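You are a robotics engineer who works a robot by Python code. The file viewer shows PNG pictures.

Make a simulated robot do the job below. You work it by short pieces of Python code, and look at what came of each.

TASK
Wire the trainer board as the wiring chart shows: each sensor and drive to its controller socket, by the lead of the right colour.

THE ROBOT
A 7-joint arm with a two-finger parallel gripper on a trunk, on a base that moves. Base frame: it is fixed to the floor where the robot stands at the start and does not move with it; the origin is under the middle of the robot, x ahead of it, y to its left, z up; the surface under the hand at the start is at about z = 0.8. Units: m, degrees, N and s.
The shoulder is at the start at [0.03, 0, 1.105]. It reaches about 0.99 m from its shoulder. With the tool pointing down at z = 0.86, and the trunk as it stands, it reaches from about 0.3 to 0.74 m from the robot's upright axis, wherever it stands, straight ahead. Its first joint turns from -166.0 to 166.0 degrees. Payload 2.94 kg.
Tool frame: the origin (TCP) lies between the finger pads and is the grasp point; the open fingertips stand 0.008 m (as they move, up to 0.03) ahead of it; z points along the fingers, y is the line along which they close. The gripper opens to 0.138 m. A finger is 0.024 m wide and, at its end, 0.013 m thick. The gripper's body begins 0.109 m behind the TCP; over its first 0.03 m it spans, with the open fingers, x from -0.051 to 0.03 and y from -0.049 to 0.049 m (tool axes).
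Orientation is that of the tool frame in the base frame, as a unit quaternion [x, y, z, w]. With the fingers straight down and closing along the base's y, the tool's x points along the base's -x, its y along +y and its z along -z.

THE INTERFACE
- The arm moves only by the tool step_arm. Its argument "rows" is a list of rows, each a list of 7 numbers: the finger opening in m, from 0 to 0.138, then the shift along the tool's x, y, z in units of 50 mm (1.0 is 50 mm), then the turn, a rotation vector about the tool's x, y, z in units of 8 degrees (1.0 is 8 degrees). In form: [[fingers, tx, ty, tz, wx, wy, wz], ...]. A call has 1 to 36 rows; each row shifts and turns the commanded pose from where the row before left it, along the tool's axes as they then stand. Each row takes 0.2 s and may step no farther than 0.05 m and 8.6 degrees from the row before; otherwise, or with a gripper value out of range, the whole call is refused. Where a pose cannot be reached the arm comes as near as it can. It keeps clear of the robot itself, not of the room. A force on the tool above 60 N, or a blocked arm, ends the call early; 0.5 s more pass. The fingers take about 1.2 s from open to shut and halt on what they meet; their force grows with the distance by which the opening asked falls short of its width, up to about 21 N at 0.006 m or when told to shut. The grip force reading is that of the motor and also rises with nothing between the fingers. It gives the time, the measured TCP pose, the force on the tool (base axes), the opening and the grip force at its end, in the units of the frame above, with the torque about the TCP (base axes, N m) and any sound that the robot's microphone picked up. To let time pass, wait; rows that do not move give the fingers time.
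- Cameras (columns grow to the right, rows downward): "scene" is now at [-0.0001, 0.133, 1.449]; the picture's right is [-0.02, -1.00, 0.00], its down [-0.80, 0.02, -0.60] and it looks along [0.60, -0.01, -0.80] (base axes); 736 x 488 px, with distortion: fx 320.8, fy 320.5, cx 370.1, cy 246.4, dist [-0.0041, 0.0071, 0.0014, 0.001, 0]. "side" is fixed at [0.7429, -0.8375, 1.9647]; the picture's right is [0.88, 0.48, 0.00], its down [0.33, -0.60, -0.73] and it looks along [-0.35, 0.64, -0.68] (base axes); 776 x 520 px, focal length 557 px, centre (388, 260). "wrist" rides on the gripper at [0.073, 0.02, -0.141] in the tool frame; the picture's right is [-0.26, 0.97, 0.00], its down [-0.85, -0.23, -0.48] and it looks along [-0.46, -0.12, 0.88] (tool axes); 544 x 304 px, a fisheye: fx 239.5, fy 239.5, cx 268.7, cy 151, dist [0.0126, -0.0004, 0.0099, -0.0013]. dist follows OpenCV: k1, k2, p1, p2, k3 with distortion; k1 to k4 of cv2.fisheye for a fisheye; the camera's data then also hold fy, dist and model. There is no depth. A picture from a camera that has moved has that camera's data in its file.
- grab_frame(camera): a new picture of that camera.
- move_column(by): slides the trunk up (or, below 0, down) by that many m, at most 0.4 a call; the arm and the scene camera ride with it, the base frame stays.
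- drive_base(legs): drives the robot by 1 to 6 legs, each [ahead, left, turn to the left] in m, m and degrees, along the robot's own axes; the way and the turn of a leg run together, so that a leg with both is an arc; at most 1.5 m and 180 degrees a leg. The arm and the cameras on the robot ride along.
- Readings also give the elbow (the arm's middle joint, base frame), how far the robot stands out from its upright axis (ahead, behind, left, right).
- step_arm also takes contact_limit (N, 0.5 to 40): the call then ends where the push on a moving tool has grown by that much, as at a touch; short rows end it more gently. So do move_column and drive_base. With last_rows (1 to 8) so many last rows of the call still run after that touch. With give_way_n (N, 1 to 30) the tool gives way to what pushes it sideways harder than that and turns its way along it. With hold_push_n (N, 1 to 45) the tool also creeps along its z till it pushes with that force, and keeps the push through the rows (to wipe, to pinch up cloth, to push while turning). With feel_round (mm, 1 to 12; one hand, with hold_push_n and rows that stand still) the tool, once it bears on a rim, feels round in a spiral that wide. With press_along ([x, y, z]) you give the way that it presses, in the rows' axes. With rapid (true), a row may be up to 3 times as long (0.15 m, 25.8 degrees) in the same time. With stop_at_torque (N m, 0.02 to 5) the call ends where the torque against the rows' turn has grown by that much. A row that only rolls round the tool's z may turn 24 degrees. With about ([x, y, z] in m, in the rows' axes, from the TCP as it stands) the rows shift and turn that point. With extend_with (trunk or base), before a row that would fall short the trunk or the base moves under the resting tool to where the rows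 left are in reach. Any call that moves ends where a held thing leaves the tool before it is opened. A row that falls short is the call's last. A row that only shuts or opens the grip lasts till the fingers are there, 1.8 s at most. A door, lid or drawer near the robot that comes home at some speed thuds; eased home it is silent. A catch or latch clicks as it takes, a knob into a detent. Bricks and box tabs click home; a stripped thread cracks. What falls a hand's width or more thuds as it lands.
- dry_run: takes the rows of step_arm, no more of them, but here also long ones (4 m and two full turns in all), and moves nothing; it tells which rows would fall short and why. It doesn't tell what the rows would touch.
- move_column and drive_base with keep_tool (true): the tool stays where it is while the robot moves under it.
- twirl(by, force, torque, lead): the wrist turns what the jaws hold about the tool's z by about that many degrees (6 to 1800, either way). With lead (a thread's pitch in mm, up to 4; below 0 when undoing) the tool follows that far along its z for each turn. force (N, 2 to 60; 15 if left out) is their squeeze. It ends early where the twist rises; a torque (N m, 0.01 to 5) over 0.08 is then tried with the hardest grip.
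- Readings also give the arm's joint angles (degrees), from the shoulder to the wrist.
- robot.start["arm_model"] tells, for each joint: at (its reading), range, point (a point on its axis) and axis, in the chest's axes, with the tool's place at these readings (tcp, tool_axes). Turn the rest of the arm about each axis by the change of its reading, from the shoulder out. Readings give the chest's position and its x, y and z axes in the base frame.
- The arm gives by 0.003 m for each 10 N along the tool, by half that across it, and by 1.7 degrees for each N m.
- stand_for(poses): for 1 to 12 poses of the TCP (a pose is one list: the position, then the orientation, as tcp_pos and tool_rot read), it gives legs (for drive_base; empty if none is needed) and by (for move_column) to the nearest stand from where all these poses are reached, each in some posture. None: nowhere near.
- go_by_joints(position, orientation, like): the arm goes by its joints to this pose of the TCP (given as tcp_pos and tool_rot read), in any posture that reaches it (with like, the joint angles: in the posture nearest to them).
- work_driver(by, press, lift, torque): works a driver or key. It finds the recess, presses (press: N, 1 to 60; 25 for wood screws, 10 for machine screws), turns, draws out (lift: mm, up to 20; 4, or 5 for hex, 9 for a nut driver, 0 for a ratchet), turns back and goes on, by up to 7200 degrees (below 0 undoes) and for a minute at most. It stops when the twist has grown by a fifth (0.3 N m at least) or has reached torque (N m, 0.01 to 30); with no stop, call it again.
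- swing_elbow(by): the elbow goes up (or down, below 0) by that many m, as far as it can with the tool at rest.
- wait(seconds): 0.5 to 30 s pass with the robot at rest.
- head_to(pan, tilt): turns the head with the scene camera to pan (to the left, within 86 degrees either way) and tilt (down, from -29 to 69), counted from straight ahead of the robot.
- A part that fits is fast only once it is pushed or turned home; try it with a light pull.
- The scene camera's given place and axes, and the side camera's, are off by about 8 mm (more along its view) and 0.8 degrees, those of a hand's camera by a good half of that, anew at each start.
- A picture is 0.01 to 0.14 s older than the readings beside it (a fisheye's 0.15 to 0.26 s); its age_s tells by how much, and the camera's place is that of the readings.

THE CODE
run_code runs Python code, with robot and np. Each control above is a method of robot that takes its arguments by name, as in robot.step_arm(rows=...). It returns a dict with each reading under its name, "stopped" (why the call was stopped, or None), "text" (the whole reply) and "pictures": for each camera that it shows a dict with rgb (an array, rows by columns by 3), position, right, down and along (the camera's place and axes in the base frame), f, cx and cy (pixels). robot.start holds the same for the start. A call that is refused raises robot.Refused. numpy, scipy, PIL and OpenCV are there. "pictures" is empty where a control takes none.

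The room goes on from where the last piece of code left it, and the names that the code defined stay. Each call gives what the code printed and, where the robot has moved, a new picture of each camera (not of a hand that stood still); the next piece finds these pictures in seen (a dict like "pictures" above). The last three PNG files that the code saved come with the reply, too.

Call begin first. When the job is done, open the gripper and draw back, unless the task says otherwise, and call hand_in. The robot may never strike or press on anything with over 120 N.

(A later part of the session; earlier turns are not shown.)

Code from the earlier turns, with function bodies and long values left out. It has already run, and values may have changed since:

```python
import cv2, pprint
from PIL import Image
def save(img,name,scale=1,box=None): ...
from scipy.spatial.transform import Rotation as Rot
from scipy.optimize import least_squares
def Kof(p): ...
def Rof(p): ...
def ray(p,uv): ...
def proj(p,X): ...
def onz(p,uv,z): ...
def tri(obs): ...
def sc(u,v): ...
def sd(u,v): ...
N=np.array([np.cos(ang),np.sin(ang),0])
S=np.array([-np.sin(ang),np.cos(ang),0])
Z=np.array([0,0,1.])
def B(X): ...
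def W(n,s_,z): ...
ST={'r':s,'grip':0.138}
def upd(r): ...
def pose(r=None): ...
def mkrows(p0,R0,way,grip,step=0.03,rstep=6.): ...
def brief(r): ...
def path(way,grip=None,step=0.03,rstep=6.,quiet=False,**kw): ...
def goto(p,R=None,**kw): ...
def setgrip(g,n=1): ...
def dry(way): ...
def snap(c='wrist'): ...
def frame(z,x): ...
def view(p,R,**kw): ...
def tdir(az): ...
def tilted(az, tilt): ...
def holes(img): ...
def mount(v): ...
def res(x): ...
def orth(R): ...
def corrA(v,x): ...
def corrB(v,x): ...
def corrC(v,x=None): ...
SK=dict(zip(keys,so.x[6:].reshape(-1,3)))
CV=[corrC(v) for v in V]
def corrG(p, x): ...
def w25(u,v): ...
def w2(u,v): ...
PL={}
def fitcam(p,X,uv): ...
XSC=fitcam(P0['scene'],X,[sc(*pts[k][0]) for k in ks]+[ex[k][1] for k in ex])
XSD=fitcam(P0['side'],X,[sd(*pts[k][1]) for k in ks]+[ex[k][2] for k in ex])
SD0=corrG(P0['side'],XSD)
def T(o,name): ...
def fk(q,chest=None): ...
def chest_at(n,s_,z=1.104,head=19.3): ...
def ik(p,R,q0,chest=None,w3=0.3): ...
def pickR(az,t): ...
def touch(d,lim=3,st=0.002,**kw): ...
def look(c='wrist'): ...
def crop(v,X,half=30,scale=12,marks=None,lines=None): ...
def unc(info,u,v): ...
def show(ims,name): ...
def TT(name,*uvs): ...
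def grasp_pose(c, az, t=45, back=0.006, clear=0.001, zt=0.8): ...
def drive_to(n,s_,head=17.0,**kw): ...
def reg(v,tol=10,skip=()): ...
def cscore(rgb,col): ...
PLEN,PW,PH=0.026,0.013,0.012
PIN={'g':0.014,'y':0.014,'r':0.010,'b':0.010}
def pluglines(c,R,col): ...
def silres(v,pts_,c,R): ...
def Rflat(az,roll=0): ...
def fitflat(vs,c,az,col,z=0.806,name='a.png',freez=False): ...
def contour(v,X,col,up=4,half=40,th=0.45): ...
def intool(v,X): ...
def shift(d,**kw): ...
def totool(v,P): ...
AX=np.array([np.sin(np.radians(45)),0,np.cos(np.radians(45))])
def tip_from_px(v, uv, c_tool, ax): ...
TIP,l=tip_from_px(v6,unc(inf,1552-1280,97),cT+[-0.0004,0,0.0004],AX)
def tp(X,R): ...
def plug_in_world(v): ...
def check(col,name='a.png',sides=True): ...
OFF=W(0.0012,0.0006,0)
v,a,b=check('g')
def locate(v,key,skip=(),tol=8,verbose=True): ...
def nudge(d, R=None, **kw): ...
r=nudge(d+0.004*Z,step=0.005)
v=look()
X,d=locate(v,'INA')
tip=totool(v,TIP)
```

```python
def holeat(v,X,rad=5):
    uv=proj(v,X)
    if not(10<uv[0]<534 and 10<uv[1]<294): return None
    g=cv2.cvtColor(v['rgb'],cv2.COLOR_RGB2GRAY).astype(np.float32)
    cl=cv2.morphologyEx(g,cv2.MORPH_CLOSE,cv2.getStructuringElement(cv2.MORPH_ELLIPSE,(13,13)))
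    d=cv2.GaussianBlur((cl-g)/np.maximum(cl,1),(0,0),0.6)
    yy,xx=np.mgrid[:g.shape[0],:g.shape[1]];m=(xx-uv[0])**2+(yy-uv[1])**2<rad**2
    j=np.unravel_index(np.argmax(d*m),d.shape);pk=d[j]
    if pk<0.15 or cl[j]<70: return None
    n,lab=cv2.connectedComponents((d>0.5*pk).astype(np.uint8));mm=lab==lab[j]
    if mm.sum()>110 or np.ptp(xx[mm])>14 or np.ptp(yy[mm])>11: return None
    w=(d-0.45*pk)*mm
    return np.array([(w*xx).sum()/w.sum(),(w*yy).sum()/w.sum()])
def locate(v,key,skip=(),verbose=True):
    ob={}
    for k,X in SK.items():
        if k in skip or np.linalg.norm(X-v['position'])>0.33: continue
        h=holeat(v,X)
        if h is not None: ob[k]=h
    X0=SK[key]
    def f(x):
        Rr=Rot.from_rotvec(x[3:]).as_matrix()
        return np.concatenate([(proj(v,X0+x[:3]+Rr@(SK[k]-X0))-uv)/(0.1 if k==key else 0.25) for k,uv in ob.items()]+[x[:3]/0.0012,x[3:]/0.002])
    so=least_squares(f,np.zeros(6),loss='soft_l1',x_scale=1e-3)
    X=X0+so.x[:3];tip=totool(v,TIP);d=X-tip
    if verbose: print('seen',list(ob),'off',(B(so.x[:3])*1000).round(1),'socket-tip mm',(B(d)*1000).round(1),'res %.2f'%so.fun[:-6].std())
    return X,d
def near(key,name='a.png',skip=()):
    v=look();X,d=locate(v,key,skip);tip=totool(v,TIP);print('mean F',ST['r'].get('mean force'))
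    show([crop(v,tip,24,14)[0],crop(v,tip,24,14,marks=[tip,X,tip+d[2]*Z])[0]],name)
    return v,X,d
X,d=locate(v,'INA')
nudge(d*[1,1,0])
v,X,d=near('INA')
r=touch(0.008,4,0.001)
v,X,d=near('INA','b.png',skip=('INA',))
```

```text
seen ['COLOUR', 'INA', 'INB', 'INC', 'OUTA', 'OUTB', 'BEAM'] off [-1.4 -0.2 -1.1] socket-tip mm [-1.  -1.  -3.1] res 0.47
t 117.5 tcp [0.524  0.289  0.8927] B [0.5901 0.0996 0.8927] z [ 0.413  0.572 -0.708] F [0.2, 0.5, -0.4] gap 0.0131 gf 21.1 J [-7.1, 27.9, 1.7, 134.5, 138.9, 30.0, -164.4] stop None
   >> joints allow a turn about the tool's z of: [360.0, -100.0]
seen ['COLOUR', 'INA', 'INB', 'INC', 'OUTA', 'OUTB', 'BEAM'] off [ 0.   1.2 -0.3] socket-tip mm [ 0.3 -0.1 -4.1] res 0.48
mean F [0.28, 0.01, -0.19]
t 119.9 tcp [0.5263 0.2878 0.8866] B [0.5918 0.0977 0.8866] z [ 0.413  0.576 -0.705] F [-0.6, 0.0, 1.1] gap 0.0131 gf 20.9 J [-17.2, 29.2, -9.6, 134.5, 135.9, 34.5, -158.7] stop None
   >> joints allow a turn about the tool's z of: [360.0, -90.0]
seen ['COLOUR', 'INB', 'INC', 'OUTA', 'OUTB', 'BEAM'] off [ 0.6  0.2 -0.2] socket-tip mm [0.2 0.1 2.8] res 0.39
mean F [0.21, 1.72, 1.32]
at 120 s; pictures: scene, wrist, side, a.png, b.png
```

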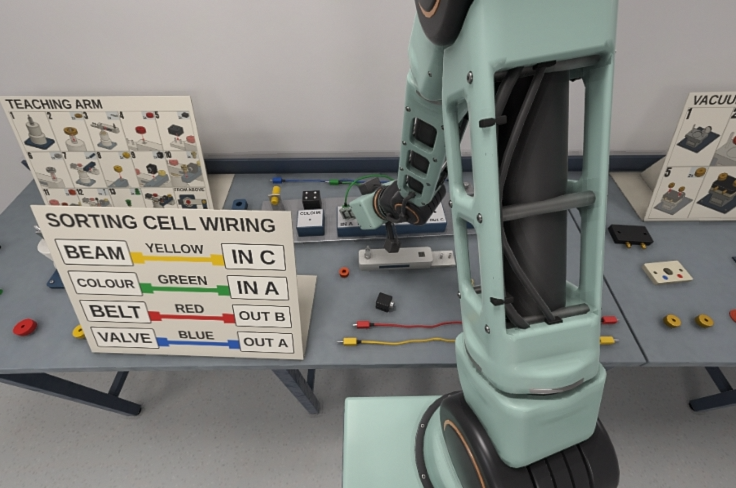

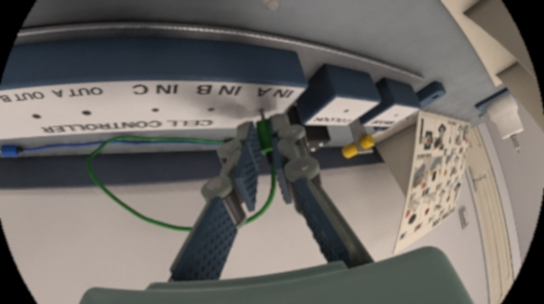

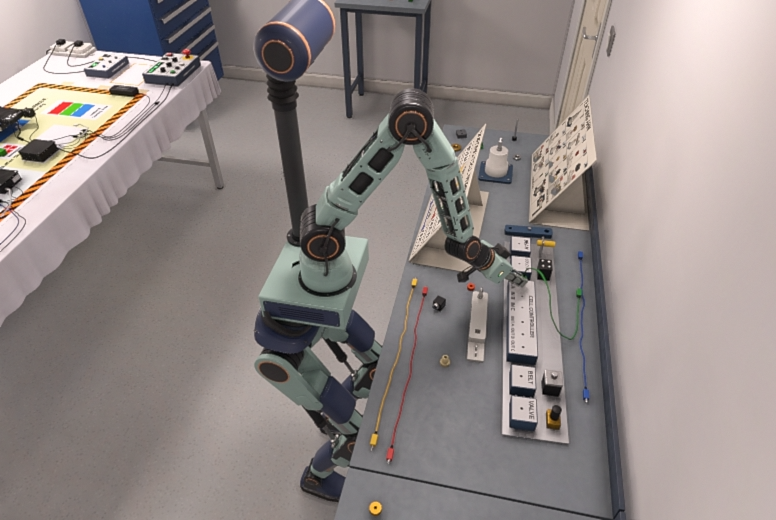

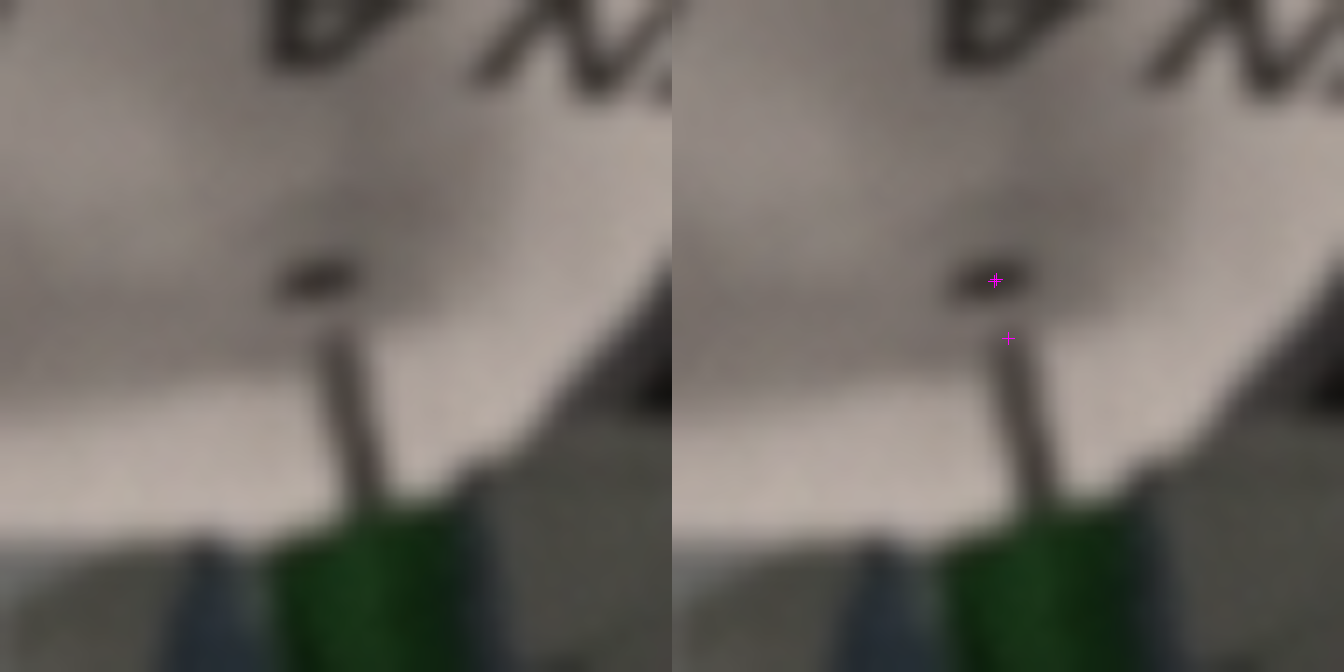

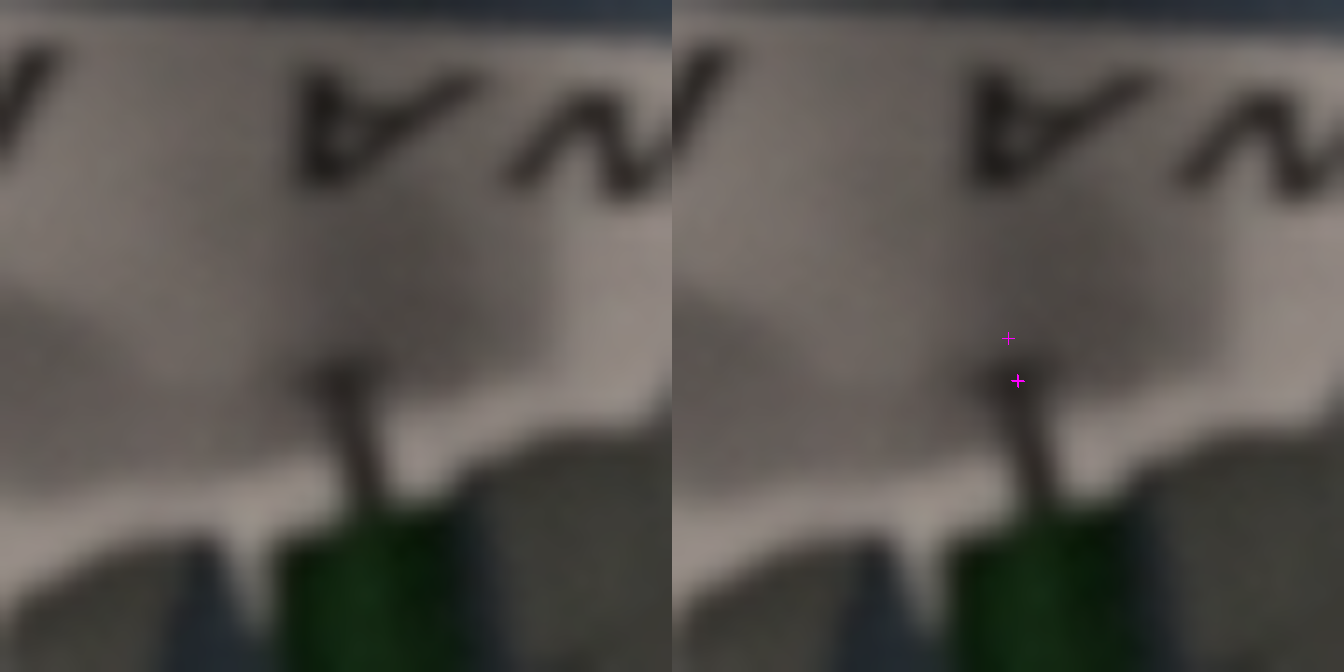

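```python
def rel(d,hold=2,**kw):
    p,R=pose();g=ST['grip']
    rows=[[g]+[float(x) for x in R.T@np.array(d)/0.05]+[0,0,0]]+[[g,0,0,0,0,0,0]]*hold
    return upd(robot.step_arm(rows=rows,**kw))
def extra(r):
    known=('clock','tcp_pos','tool_rot','force:','wrist_torque','finger_gap','grip_force','joint angles','elbow','trunk travel','robot x','stands out','chest','head pan','mean force','joints allow')
    return ' | '.join(l for l in r['text'].split('\n') if not l.startswith(known))
def push(key,n,st=0.0015,fmax=15,skip=()):
    F=np.array(ST['r'].get('mean force',[0,0,0]),float)
    for i in range(n):
        lat=np.clip(F*[1,1,0]*0.00012,-0.0005,0.0005)
        r=rel(-st*Z+lat,hold=1);e=extra(r)
        v=look();F=np.array(ST['r']['mean force'],float);e+=extra(ST['r'])
        X,d=locate(v,key,tuple(skip)+(key,),False)
        print('depth',(B(d)*1000).round(1),'F',B(F).round(1),'z',ST['r']['tcp_pos'][2],e)
        if F[2]>fmax or np.hypot(*F[:2])>8: break
    return v
v=push('INA',10,fmax=12)
tip=totool(v,TIP);show([crop(v,tip,30,16)[0]],'a.png');print(ST['r']['joint angles'],B(ST['r']['elbow']))
```

```text
depth [0.3 0.1 4.2] F [-0.7  1.5  3.8] z 0.8853 
depth [0.2 0.2 6.6] F [0.5 2.7 2.5] z 0.8829 
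depth [0.3 0.1 7.5] F [-0.1  1.1  4.6] z 0.8812 
depth [0.3 0.2 7.8] F [-1.6  0.7  5.4] z 0.881 
depth [0.2 0.1 8.3] F [-1.7  0.7  6.8] z 0.8817 
depth [0.1 0.1 8.7] F [-0.8  0.9  8.3] z 0.8813 
depth [0.3 0.1 9.3] F [-0.4  1.2  9.7] z 0.8804 
depth [0.3 0.1 9.7] F [-0.3 -0.3 11.6] z 0.8799 
depth [ 0.2  0.1 13. ] F [-0.8 -0.   8.6] z 0.8757 heard: snap
depth [ 0.2  0.1 13.8] F [-0.7  0.1  9.3] z 0.8747 
[-21.1, 32.0, -13.8, 134.5, 137.2, 38.0, -158.6] [0.3057 0.0145 1.3931]
at 131 s; pictures: scene, wrist, side, a.png
```

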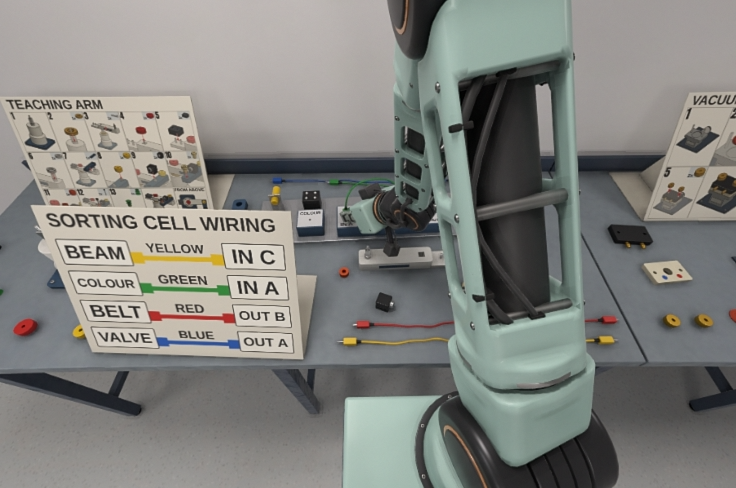

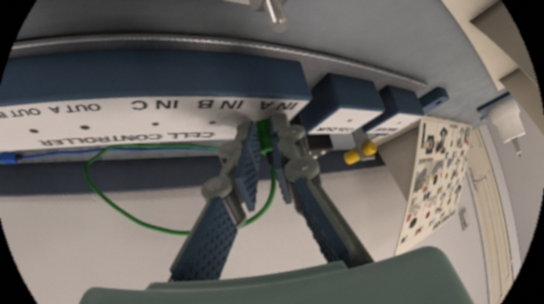

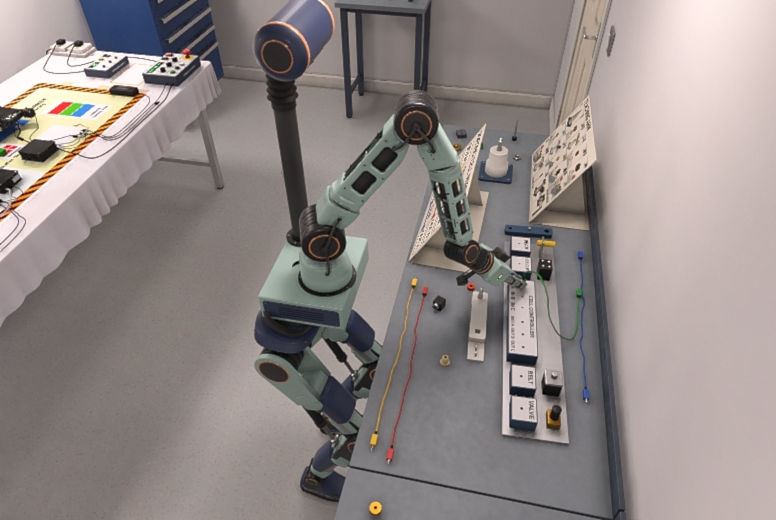

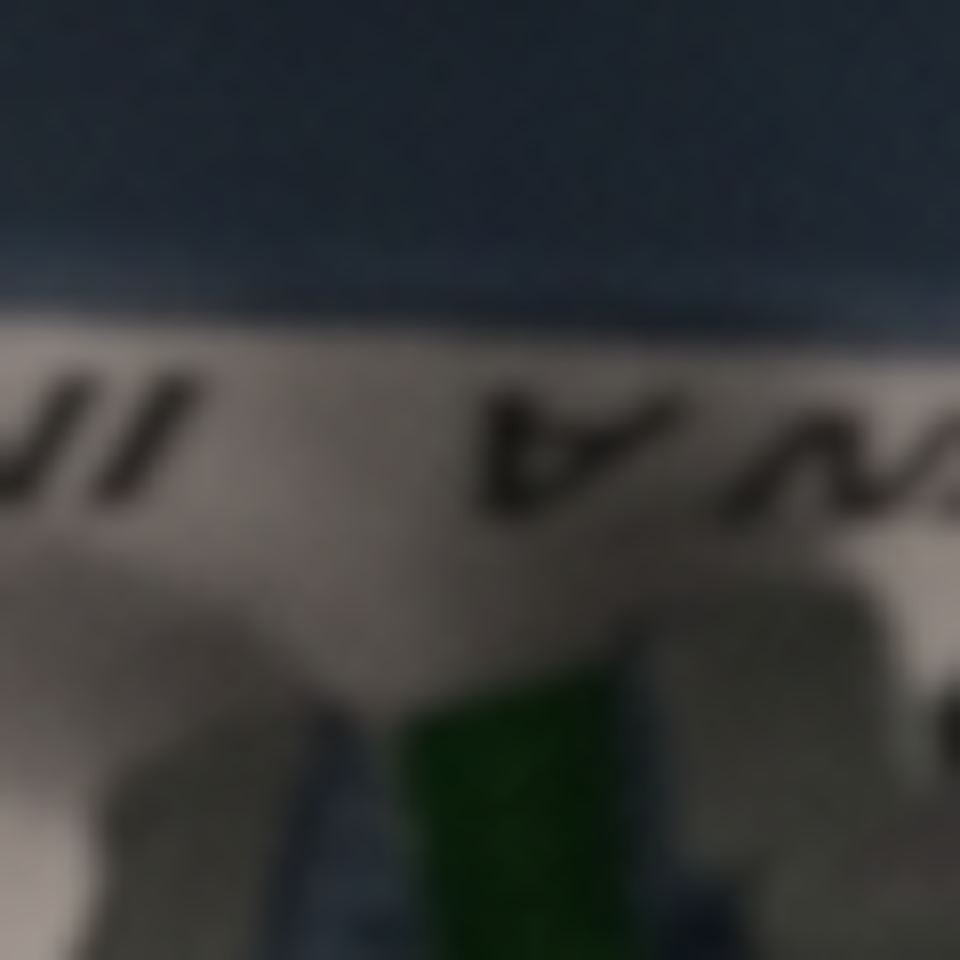

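```python
v=push('INA',4,fmax=14)
print('ease');v=push('INA',4,st=-0.002,fmax=50)
```

```text
depth [ 0.3  0.1 13.8] F [-1.8 -0.5 13.2] z 0.8746 
depth [ 0.2  0.  13.8] F [-2.4 -1.2 17.5] z 0.8745 
ease
depth [ 0.3  0.1 13.8] F [-1.1  1.  11.6] z 0.8746 
depth [ 0.2  0.1 13.9] F [1.1 1.2 9.1] z 0.8746 
depth [ 0.3  0.1 13.8] F [1.6 0.2 4.7] z 0.8748 
depth [ 0.2  0.1 13.8] F [2.4 0.2 0.3] z 0.8749
at 137 s; pictures: scene, wrist, side
```

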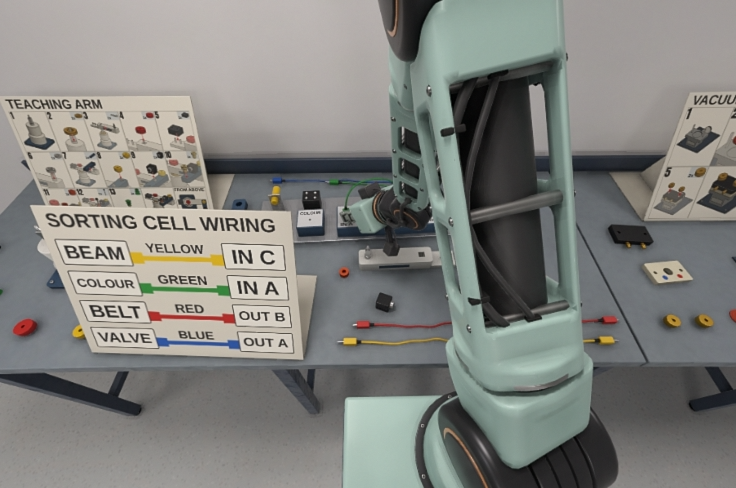

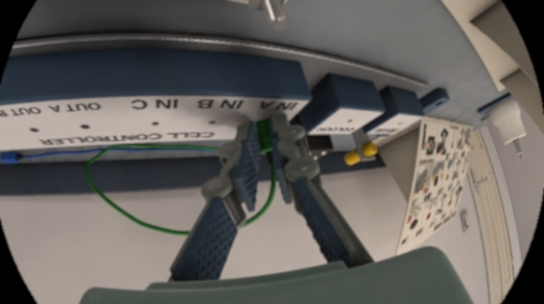

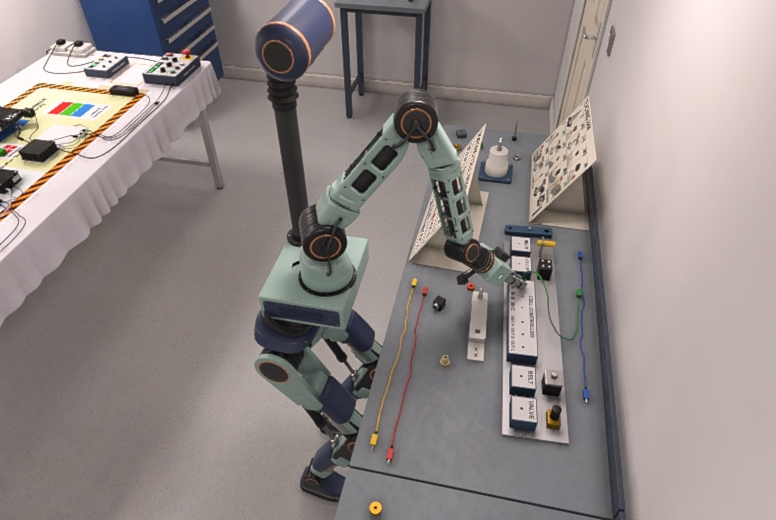

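```python
v=push('INA',1,st=-0.0015,fmax=50)
v=push('INA',1,st=0.0025,fmax=50)
setgrip(0.028)
p,R=pose()
r=goto(p-0.05*R[:,2],R,step=0.008)
v=look();show([crop(v,SK['INA']+0.013*Z,40,12)[0]],'a.png')
p,R=pose()
r=goto(p+0.10*Z,R,step=0.02)
a=look('side');save(a['rgb'],'b.png',5,(470,210,640,420))
a=look('scene');save(a['rgb'],'c.png',4,(250,120,520,280))
```

```text
depth [ 0.1  0.1 13.9] F [ 3.1  1.1 -1.2] z 0.8749 
depth [ 0.2  0.1 13.8] F [ 1.6 -0.4  2.8] z 0.8749 
t 139.3 tcp [0.5239 0.2879 0.8743] B [0.5896 0.0986 0.8743] z [ 0.412  0.572 -0.709] F [-0.3, 0.1, -0.4] gap 0.0279 gf 0.0 J [-23.0, 31.9, -15.7, 134.4, 136.0, 37.6, -156.5] stop None
   >> mean force: [0.38, -0.01, 1.57] | joints allow a turn about the tool's z of: [360.0, -90.0]
t 141.0 tcp [0.5031 0.2589 0.9103] B [0.5604 0.0781 0.9103] z [ 0.412  0.575 -0.707] F [-0.1, -0.6, -0.7] gap 0.0279 gf 0.0 J [-21.2, 23.2, -17.0, 140.1, 129.7, 35.7, -154.1] stop None
   >> joints allow a turn about the tool's z of: [360.0, -90.0]
t 143.0 tcp [0.503  0.2599 1.01  ] B [0.5606 0.079  1.01  ] z [ 0.411  0.573 -0.709] F [-0.3, 0.7, -0.4] gap 0.0279 gf 0.0 J [-18.7, 5.5, -13.6, 137.5, 97.8, 23.1, -121.1] stop None
   >> joints allow a turn about the tool's z of: [290.0, -50.0]
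at 144 s; pictures: scene, wrist, side, a.png, b.png, c.png
```

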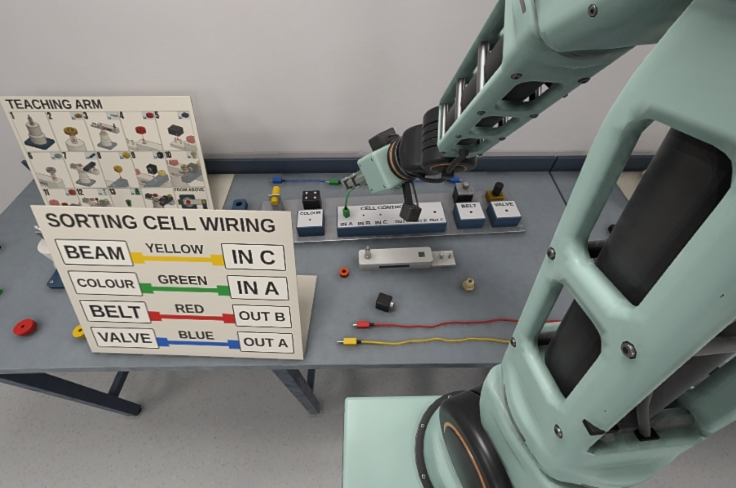

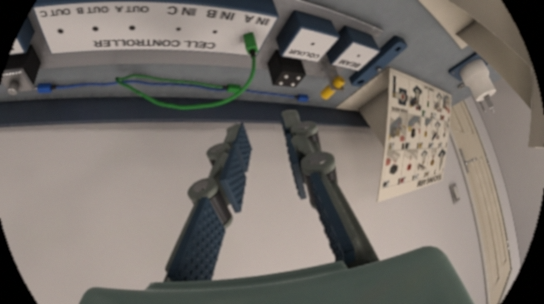

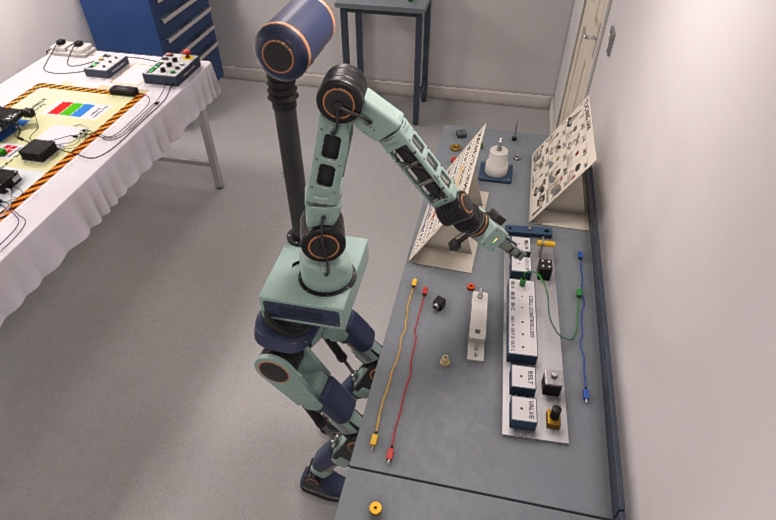

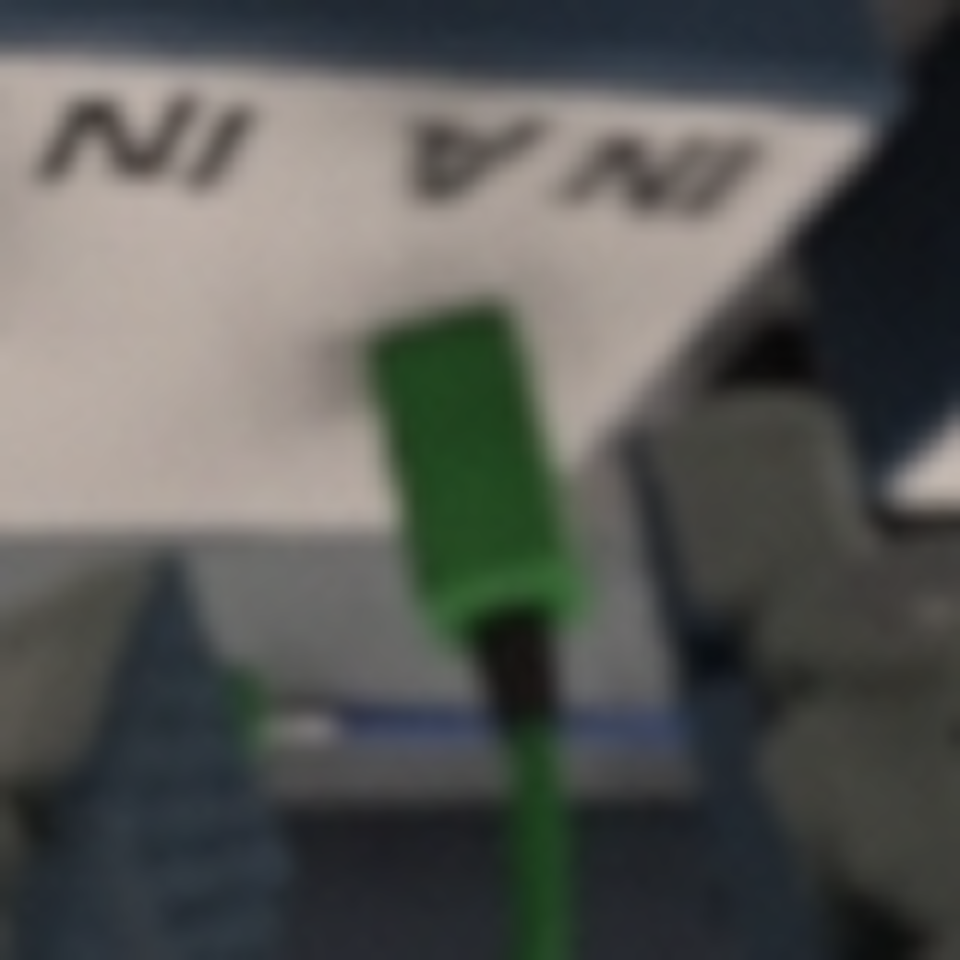

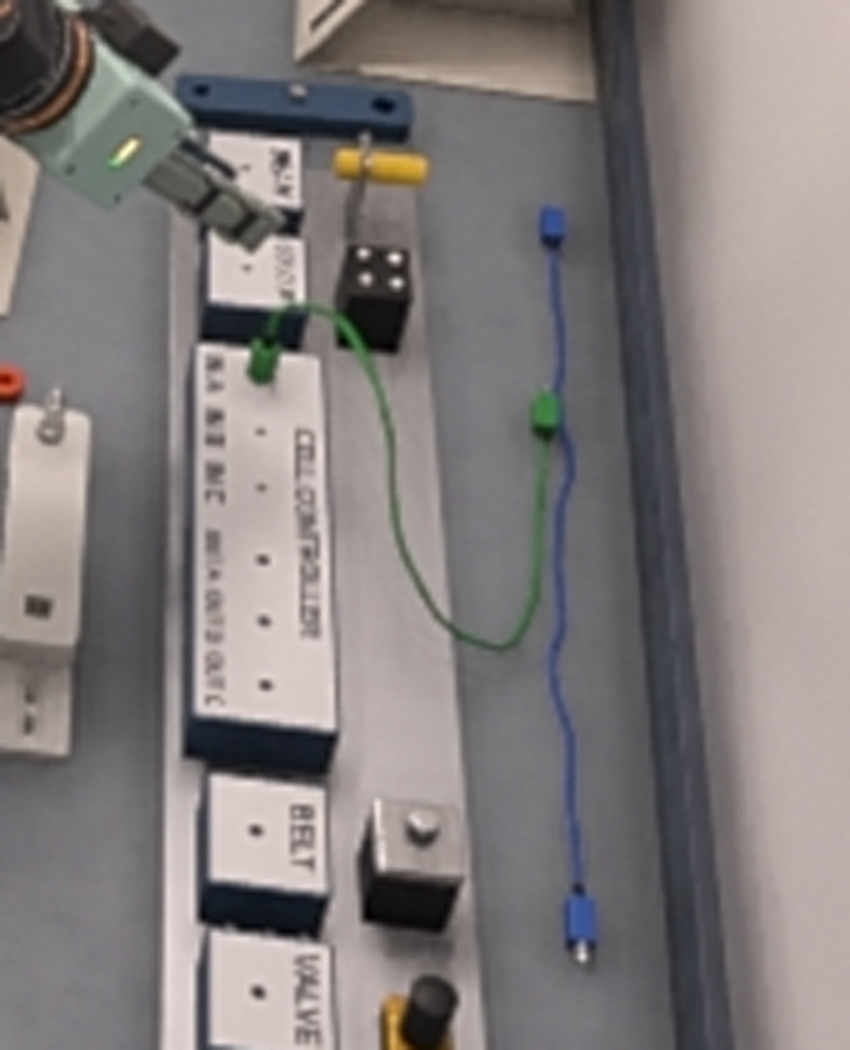

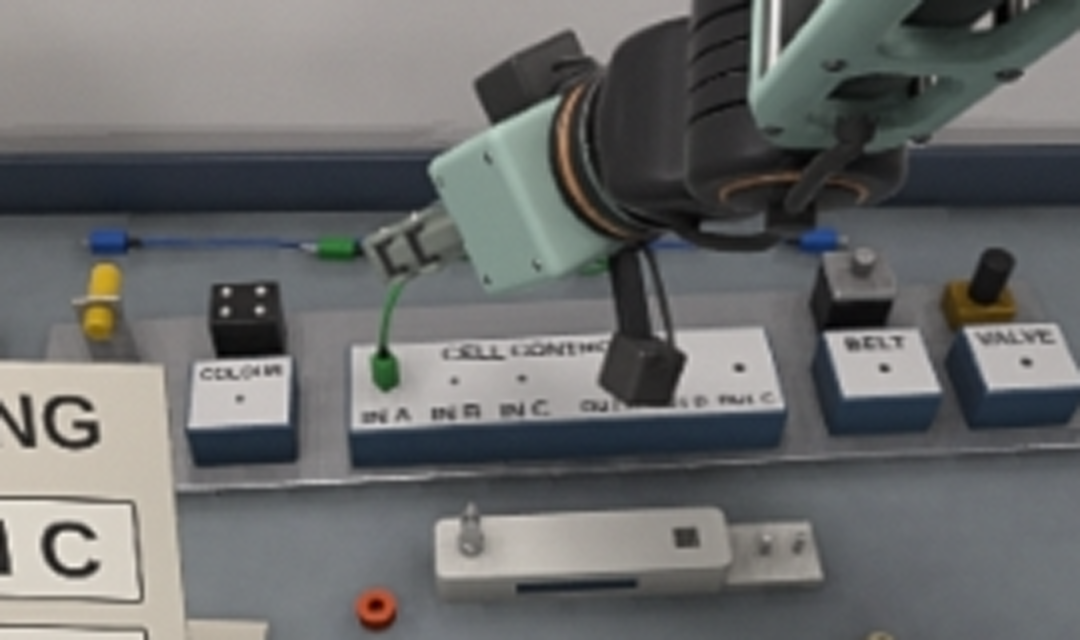

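```python
v=look()
X=T([(v,(454,192)),(SD0,(612,40))],'switch')
print(B(onz(SD0,(551,108),0.0)),B(onz(SD0,(440,103),0.0)))
# lip edges from two wrist views and the side camera
def edge_line(v,uvs):
    d=ray(v,uvs);nrm=np.linalg.svd(d)[2][-1];return nrm,nrm@v['position']
def inter(pl):
    out=[]
    for s_ in (-0.2,0.3):
        A=np.array([p[0] for p in pl]+[S]);b=np.array([p[1] for p in pl]+[s_]);out.append(B(np.linalg.lstsq(A,b,rcond=None)[0]))
    return out
print('lip foot',inter([edge_line(CV[7],[w25(1097,10),w25(1093,150),w25(1073,280)]),edge_line(CV[8],[w25(330,562),w25(700,528),w25(1000,470)])]))
print('lip top back',inter([edge_line(CV[7],[w25(1179,10),w25(1172,200),w25(1140,355)]),edge_line(CV[8],[w25(400,630),w25(700,603),w25(980,548)])]))
for q0 in ([0,60,0,50,60,60,60],):
  for st in [(0.069,-0.046),(0.09,-0.03),(0.10,-0.02)]:
    for roll in (0,8):
        p,R=grasp_pose(PL['bL'],89,45)
        Rr=Rot.from_rotvec(tdir(89)*np.radians(-roll)).as_matrix()
        p=PL['bL']+Rr@(p-PL['bL']);R=Rr@R
        q,e=ik(p,R,np.array(q0,float),chest_at(*st,head=17))
        P=fk(q,chest_at(*st,head=17))[2]
        print(st,roll,q.round(0),round(e,1),'elbow',B(P[3]),'wrist',B(P[5]))
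```

```text
switch [0.9096 1.1765 1.1435] [array([-0.5, -0. ]), array([-0.6, -0.4])]
[0.9919 2.8637 0.    ] [0.1813 2.8106 0.    ]
lip foot [array([ 0.9698, -0.2   ,  0.6089]), array([0.7912, 0.3   , 0.8482])]
lip top back [array([ 0.9902, -0.2   ,  0.7031]), array([0.7065, 0.3   , 0.9691])]
(0.069, -0.046) 0 [-15.  91.  -1.  11.  47.  72.  90.] 0.9 elbow [0.4501 0.0287 1.0626] wrist [0.7915 0.1026 1.0223]
(0.069, -0.046) 8 [-15.  76.  -0.  43.  54.  55.  71.] 0.0 elbow [0.4476 0.0321 1.1581] wrist [0.7631 0.1033 1.0202]
(0.09, -0.03) 0 [-14.  77.  -0.  40.  51.  63.  78.] 0.0 elbow [0.4716 0.0393 1.1499] wrist [0.7931 0.1027 1.0223]
(0.09, -0.03) 8 [-14.  70.  -0.  55.  57.  53.  64.] 0.0 elbow [0.4631 0.0405 1.1926] wrist [0.7631 0.1033 1.0202]
(0.1, -0.02) 0 [-13.  74.  -0.  46.  52.  61.  74.] 0.0 elbow [0.4794 0.0446 1.17  ] wrist [0.7931 0.1027 1.0223]
(0.1, -0.02) 8 [-13.  68.   0.  59.  59.  52.  61.] 0.0 elbow [0.4704 0.0454 1.2062] wrist [0.7631 0.1033 1.0202]
at 144 s; pictures: scene, wrist, side
```

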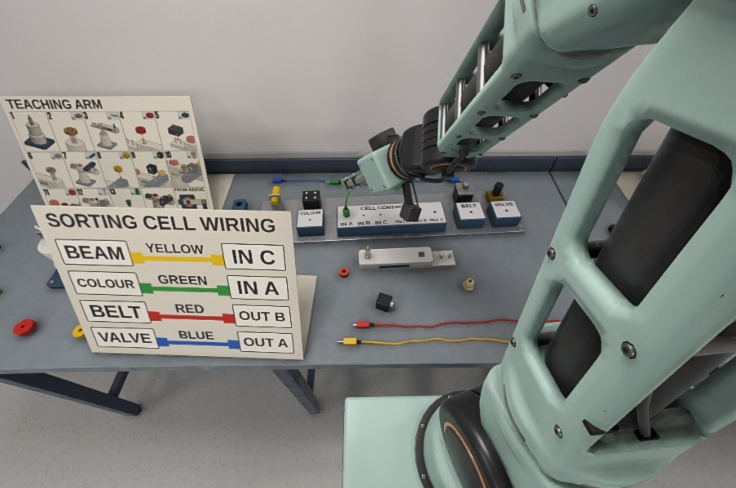

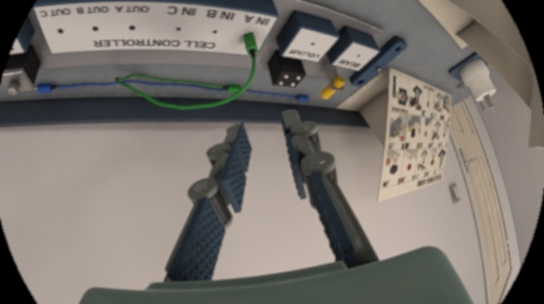

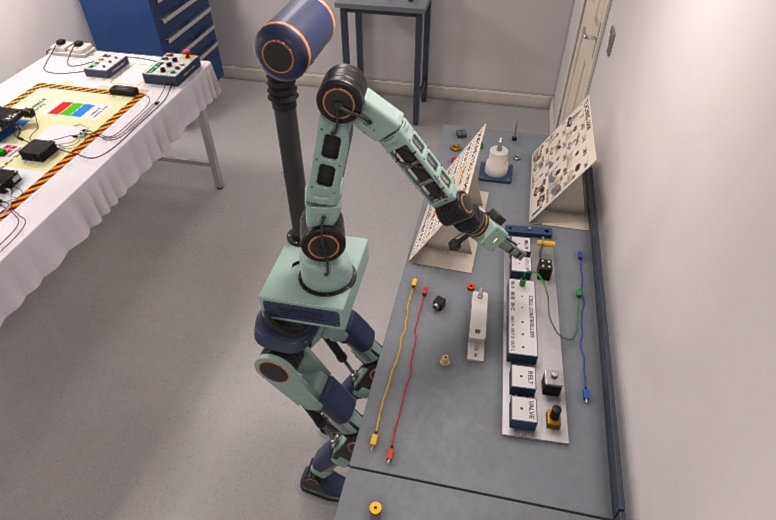

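```python
r=path([(W(0.58,0.0,1.06),tilted(20,0)),(W(0.62,0.05,1.06),tilted(-50,0))]);print(B(r['elbow']))
r=drive_to(0.098,-0.03)
p,R=grasp_pose(PL['bL'],83,45)
way=[(W(0.68,0.15,1.05),tilted(-97,-20)),(p+0.13*Z-0.04*N,R)]
dry(way)
r=path(way,step=0.02,rstep=4);print(B(r['elbow']))
v1=look();reg(v1)
```

```text
t 148.9 tcp [0.5686 0.2521 1.0583] B [0.62   0.05   1.0583] z [ 0.007 -0.004 -1.   ] F [0.1, 0.1, -0.3] gap 0.0279 gf 0.0 J [-38.4, 30.2, -36.9, 83.0, 18.1, 72.7, 47.9] stop None
   >> joints allow a turn about the tool's z of: [150.0, -240.0]
[0.2744 0.056  1.4028]
t 149.9 tcp [0.5918 0.2762 1.0599] B [0.6498 0.0651 1.0599] z [ 0.007 -0.006 -1.   ] F [1.2, 0.5, -0.6] gap 0.0279 gf 0.1 J [-38.4, 30.1, -36.9, 83.1, 18.1, 72.6, 47.7] stop None
base [ 0.0996 -0.0304  0.    ] 17.2 [0.603, 0.283, 0.283, 0.283]
every row is in reach
t 155.0 tcp [0.6133 0.5291 0.9592] B [0.7537 0.2967 0.9592] z [-0.148  0.692 -0.706] F [-0.1, 0.2, 0.5] gap 0.0279 gf 0.0 J [-26.1, 52.6, -19.5, 70.2, 69.5, 62.8, 73.8] stop None
   >> joints allow a turn about the tool's z of: [100.0, -310.0]
[0.4123 0.0815 1.2992]
BEAM px [-1.6  0.4] area 16.0 mm [-2.5  0.1  0. ]
at 155 s; pictures: scene, wrist, side
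```

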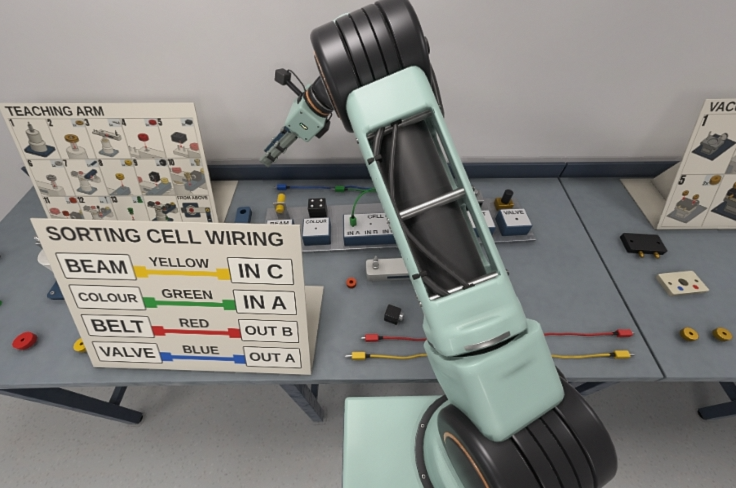

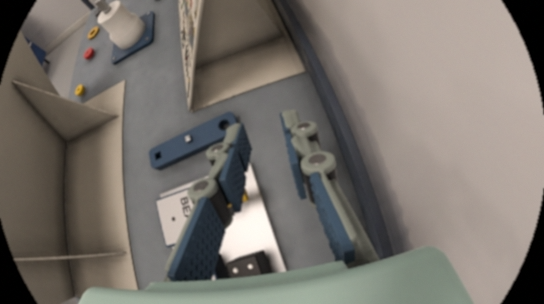

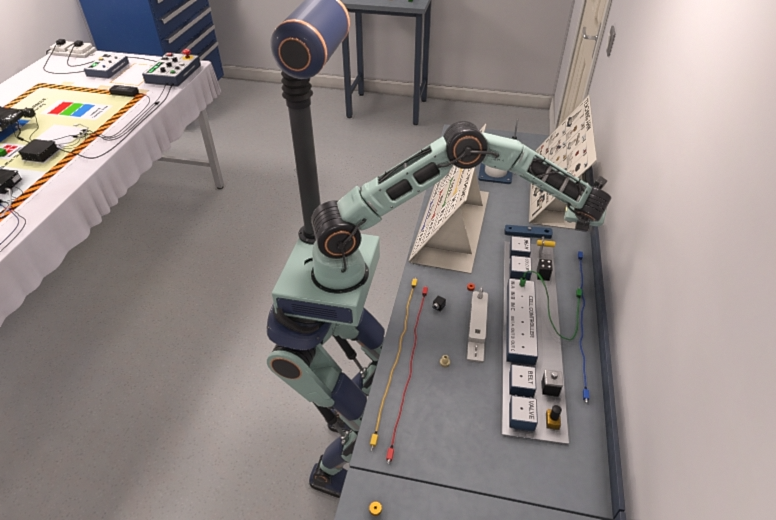

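```python
r=goto(p+0.05*Z-0.004*N,R,step=0.01,contact_limit=4);print(B(r['elbow']))
v2=look();reg(v2)
c,az=fitflat([v2],PL['bL'],89,'b')
```

```text
t 159.5 tcp [0.6491 0.5403 0.8802] B [0.7912 0.2954 0.8802] z [-0.152  0.69  -0.707] F [-0.1, 0.6, 0.0] gap 0.0279 gf 0.1 J [-23.0, 66.3, -18.9, 56.6, 71.7, 63.0, 73.3] stop None
   >> joints allow a turn about the tool's z of: [100.0, -290.0]
[0.4526 0.0779 1.2194]
BEAM px [-1.6 -0.2] area 17.0 mm [-2.6  0.8  0. ]
plug [0.7948 0.3139 0.806 ] az 87.6 off 0.27 rms 0.68
at 160 s; pictures: scene, wrist, side, a.png
```

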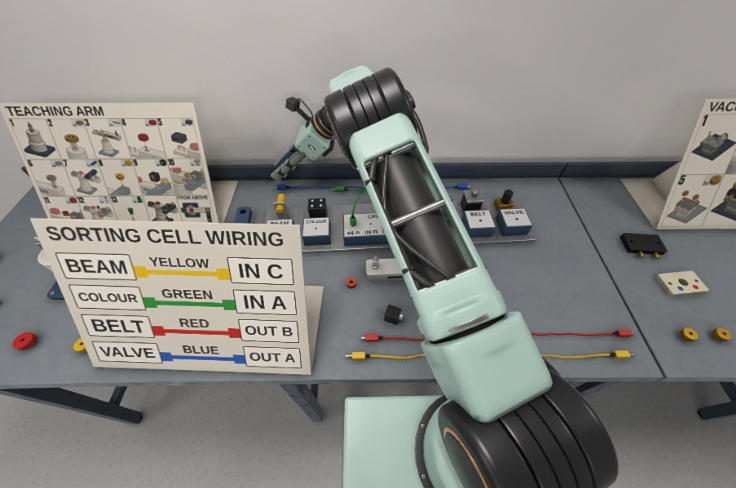

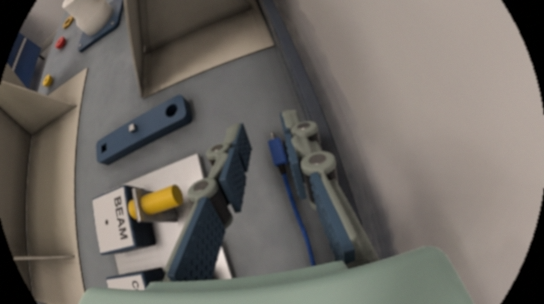

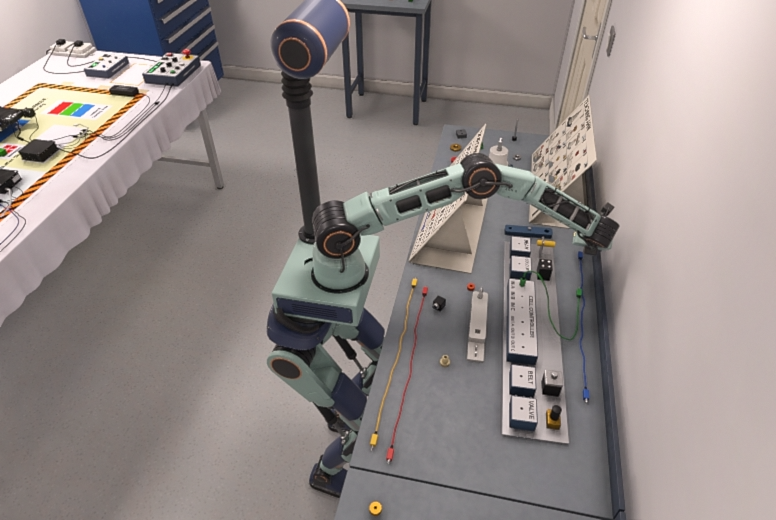

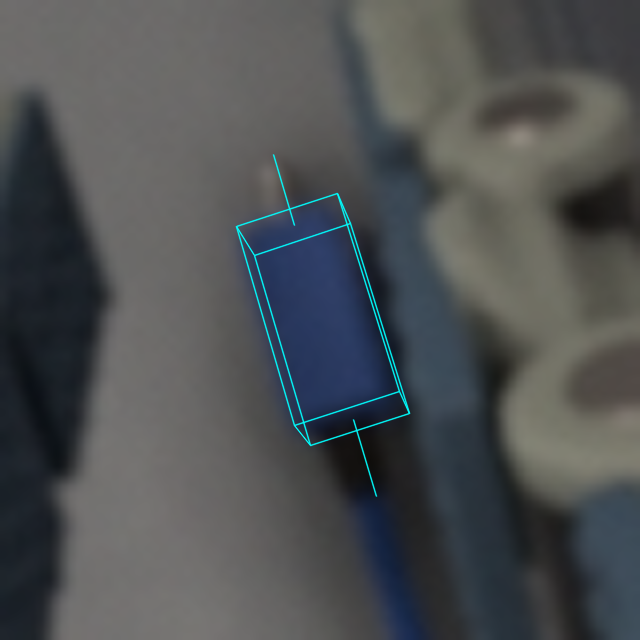

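```python
setgrip(0.025)
p,R=grasp_pose(c,84,45)
r=goto(p+0.014*Z,R,step=0.008,contact_limit=4);v3=look()
c3,az3=fitflat([v3],c,az,'b',name='a.png');print('in tool',intool(v3,c3))
def settle_on(v,c,azg,t=45,back=0.006):
    # go down on the plug seen at c in view v; shift is worked out relative to that view
    p,R=grasp_pose(c,azg,t,back)
    d=p+0.004*Z-v['pt']
    r=goto(pose()[0]+d,R,step=0.004,contact_limit=3)
    if not r['stopped']: r=touch(0.009,2.5,0.001)
    r=rel(0.001*Z);brief(r)
    return look()
if not r['stopped']:
    v4=settle_on(v3,c3,84)
    c4,az4=fitflat([v4],c3,az3,'b',name='b.png');print('in tool',intool(v4,c4),B(ST['r']['elbow']))
```

```text
t 160.4 tcp [0.6488 0.5406 0.8804] B [0.791  0.2958 0.8804] z [-0.153  0.692 -0.706] F [-0.4, 0.3, 0.2] gap 0.025 gf 0.0 J [-23.0, 66.2, -18.9, 56.7, 71.7, 63.0, 73.2] stop None
   >> mean force: [-0.1, -0.28, 0.28] | joints allow a turn about the tool's z of: [100.0, -290.0]
t 162.3 tcp [0.6494 0.5415 0.844 ] B [0.7919 0.2964 0.844 ] z [-0.163  0.69  -0.705] F [0.9, -0.2, 0.7] gap 0.025 gf 0.1 J [-22.1, 70.3, -17.5, 54.5, 72.1, 61.7, 71.2] stop None
   >> joints allow a turn about the tool's z of: [100.0, -250.0]
plug [0.7944 0.3143 0.806 ] az 86.6 off 0.51 rms 0.98
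in tool [-0.0143  0.0005  0.0394]
t 163.8 tcp [0.6505 0.5426 0.8343] B [0.7933 0.2971 0.8343] z [-0.16   0.687 -0.709] F [0.4, 0.3, -0.3] gap 0.025 gf 0.1 J [-21.9, 71.5, -17.2, 53.7, 72.2, 61.3, 70.9] stop None
   >> joints allow a turn about the tool's z of: [100.0, -250.0]
t 166.3 tcp [0.6506 0.5405 0.829 ] B [0.7927 0.2951 0.829 ] z [-0.16   0.69  -0.706] F [0.0, -1.0, 1.0] gap 0.025 gf 0.0 J [-21.6, 72.1, -17.0, 53.3, 72.2, 61.2, 70.8] stop stopped in row 10: the force on the tool changed by as much as was asked; the commanded pose now lies on the row's line, as far along as the tool got
   >> joints allow a turn about the tool's z of: [100.0, -250.0] | stopped in row 10: the force on the tool changed by as much as was asked; the commanded pose now lies on the row's line, as far along as the tool got
t 166.9 tcp [0.6507 0.541  0.8292] B [0.7929 0.2955 0.8292] z [-0.159  0.69  -0.706] F [-0.9, 0.3, 0.7] gap 0.025 gf 0.0 J [-21.7, 71.9, -17.0, 53.4, 72.2, 61.2, 70.8] stop None
   >> mean force: [-0.04, 0.71, 0.26] | joints allow a turn about the tool's z of: [100.0, -250.0]
plug [0.7935 0.314  0.806 ] az 85.3 off 0.40 rms 0.95
in tool [-0.0034 -0.0015  0.0299] [0.4619 0.0774 1.1831]
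at 167 s; pictures: scene, wrist, side, a.png, b.png
```

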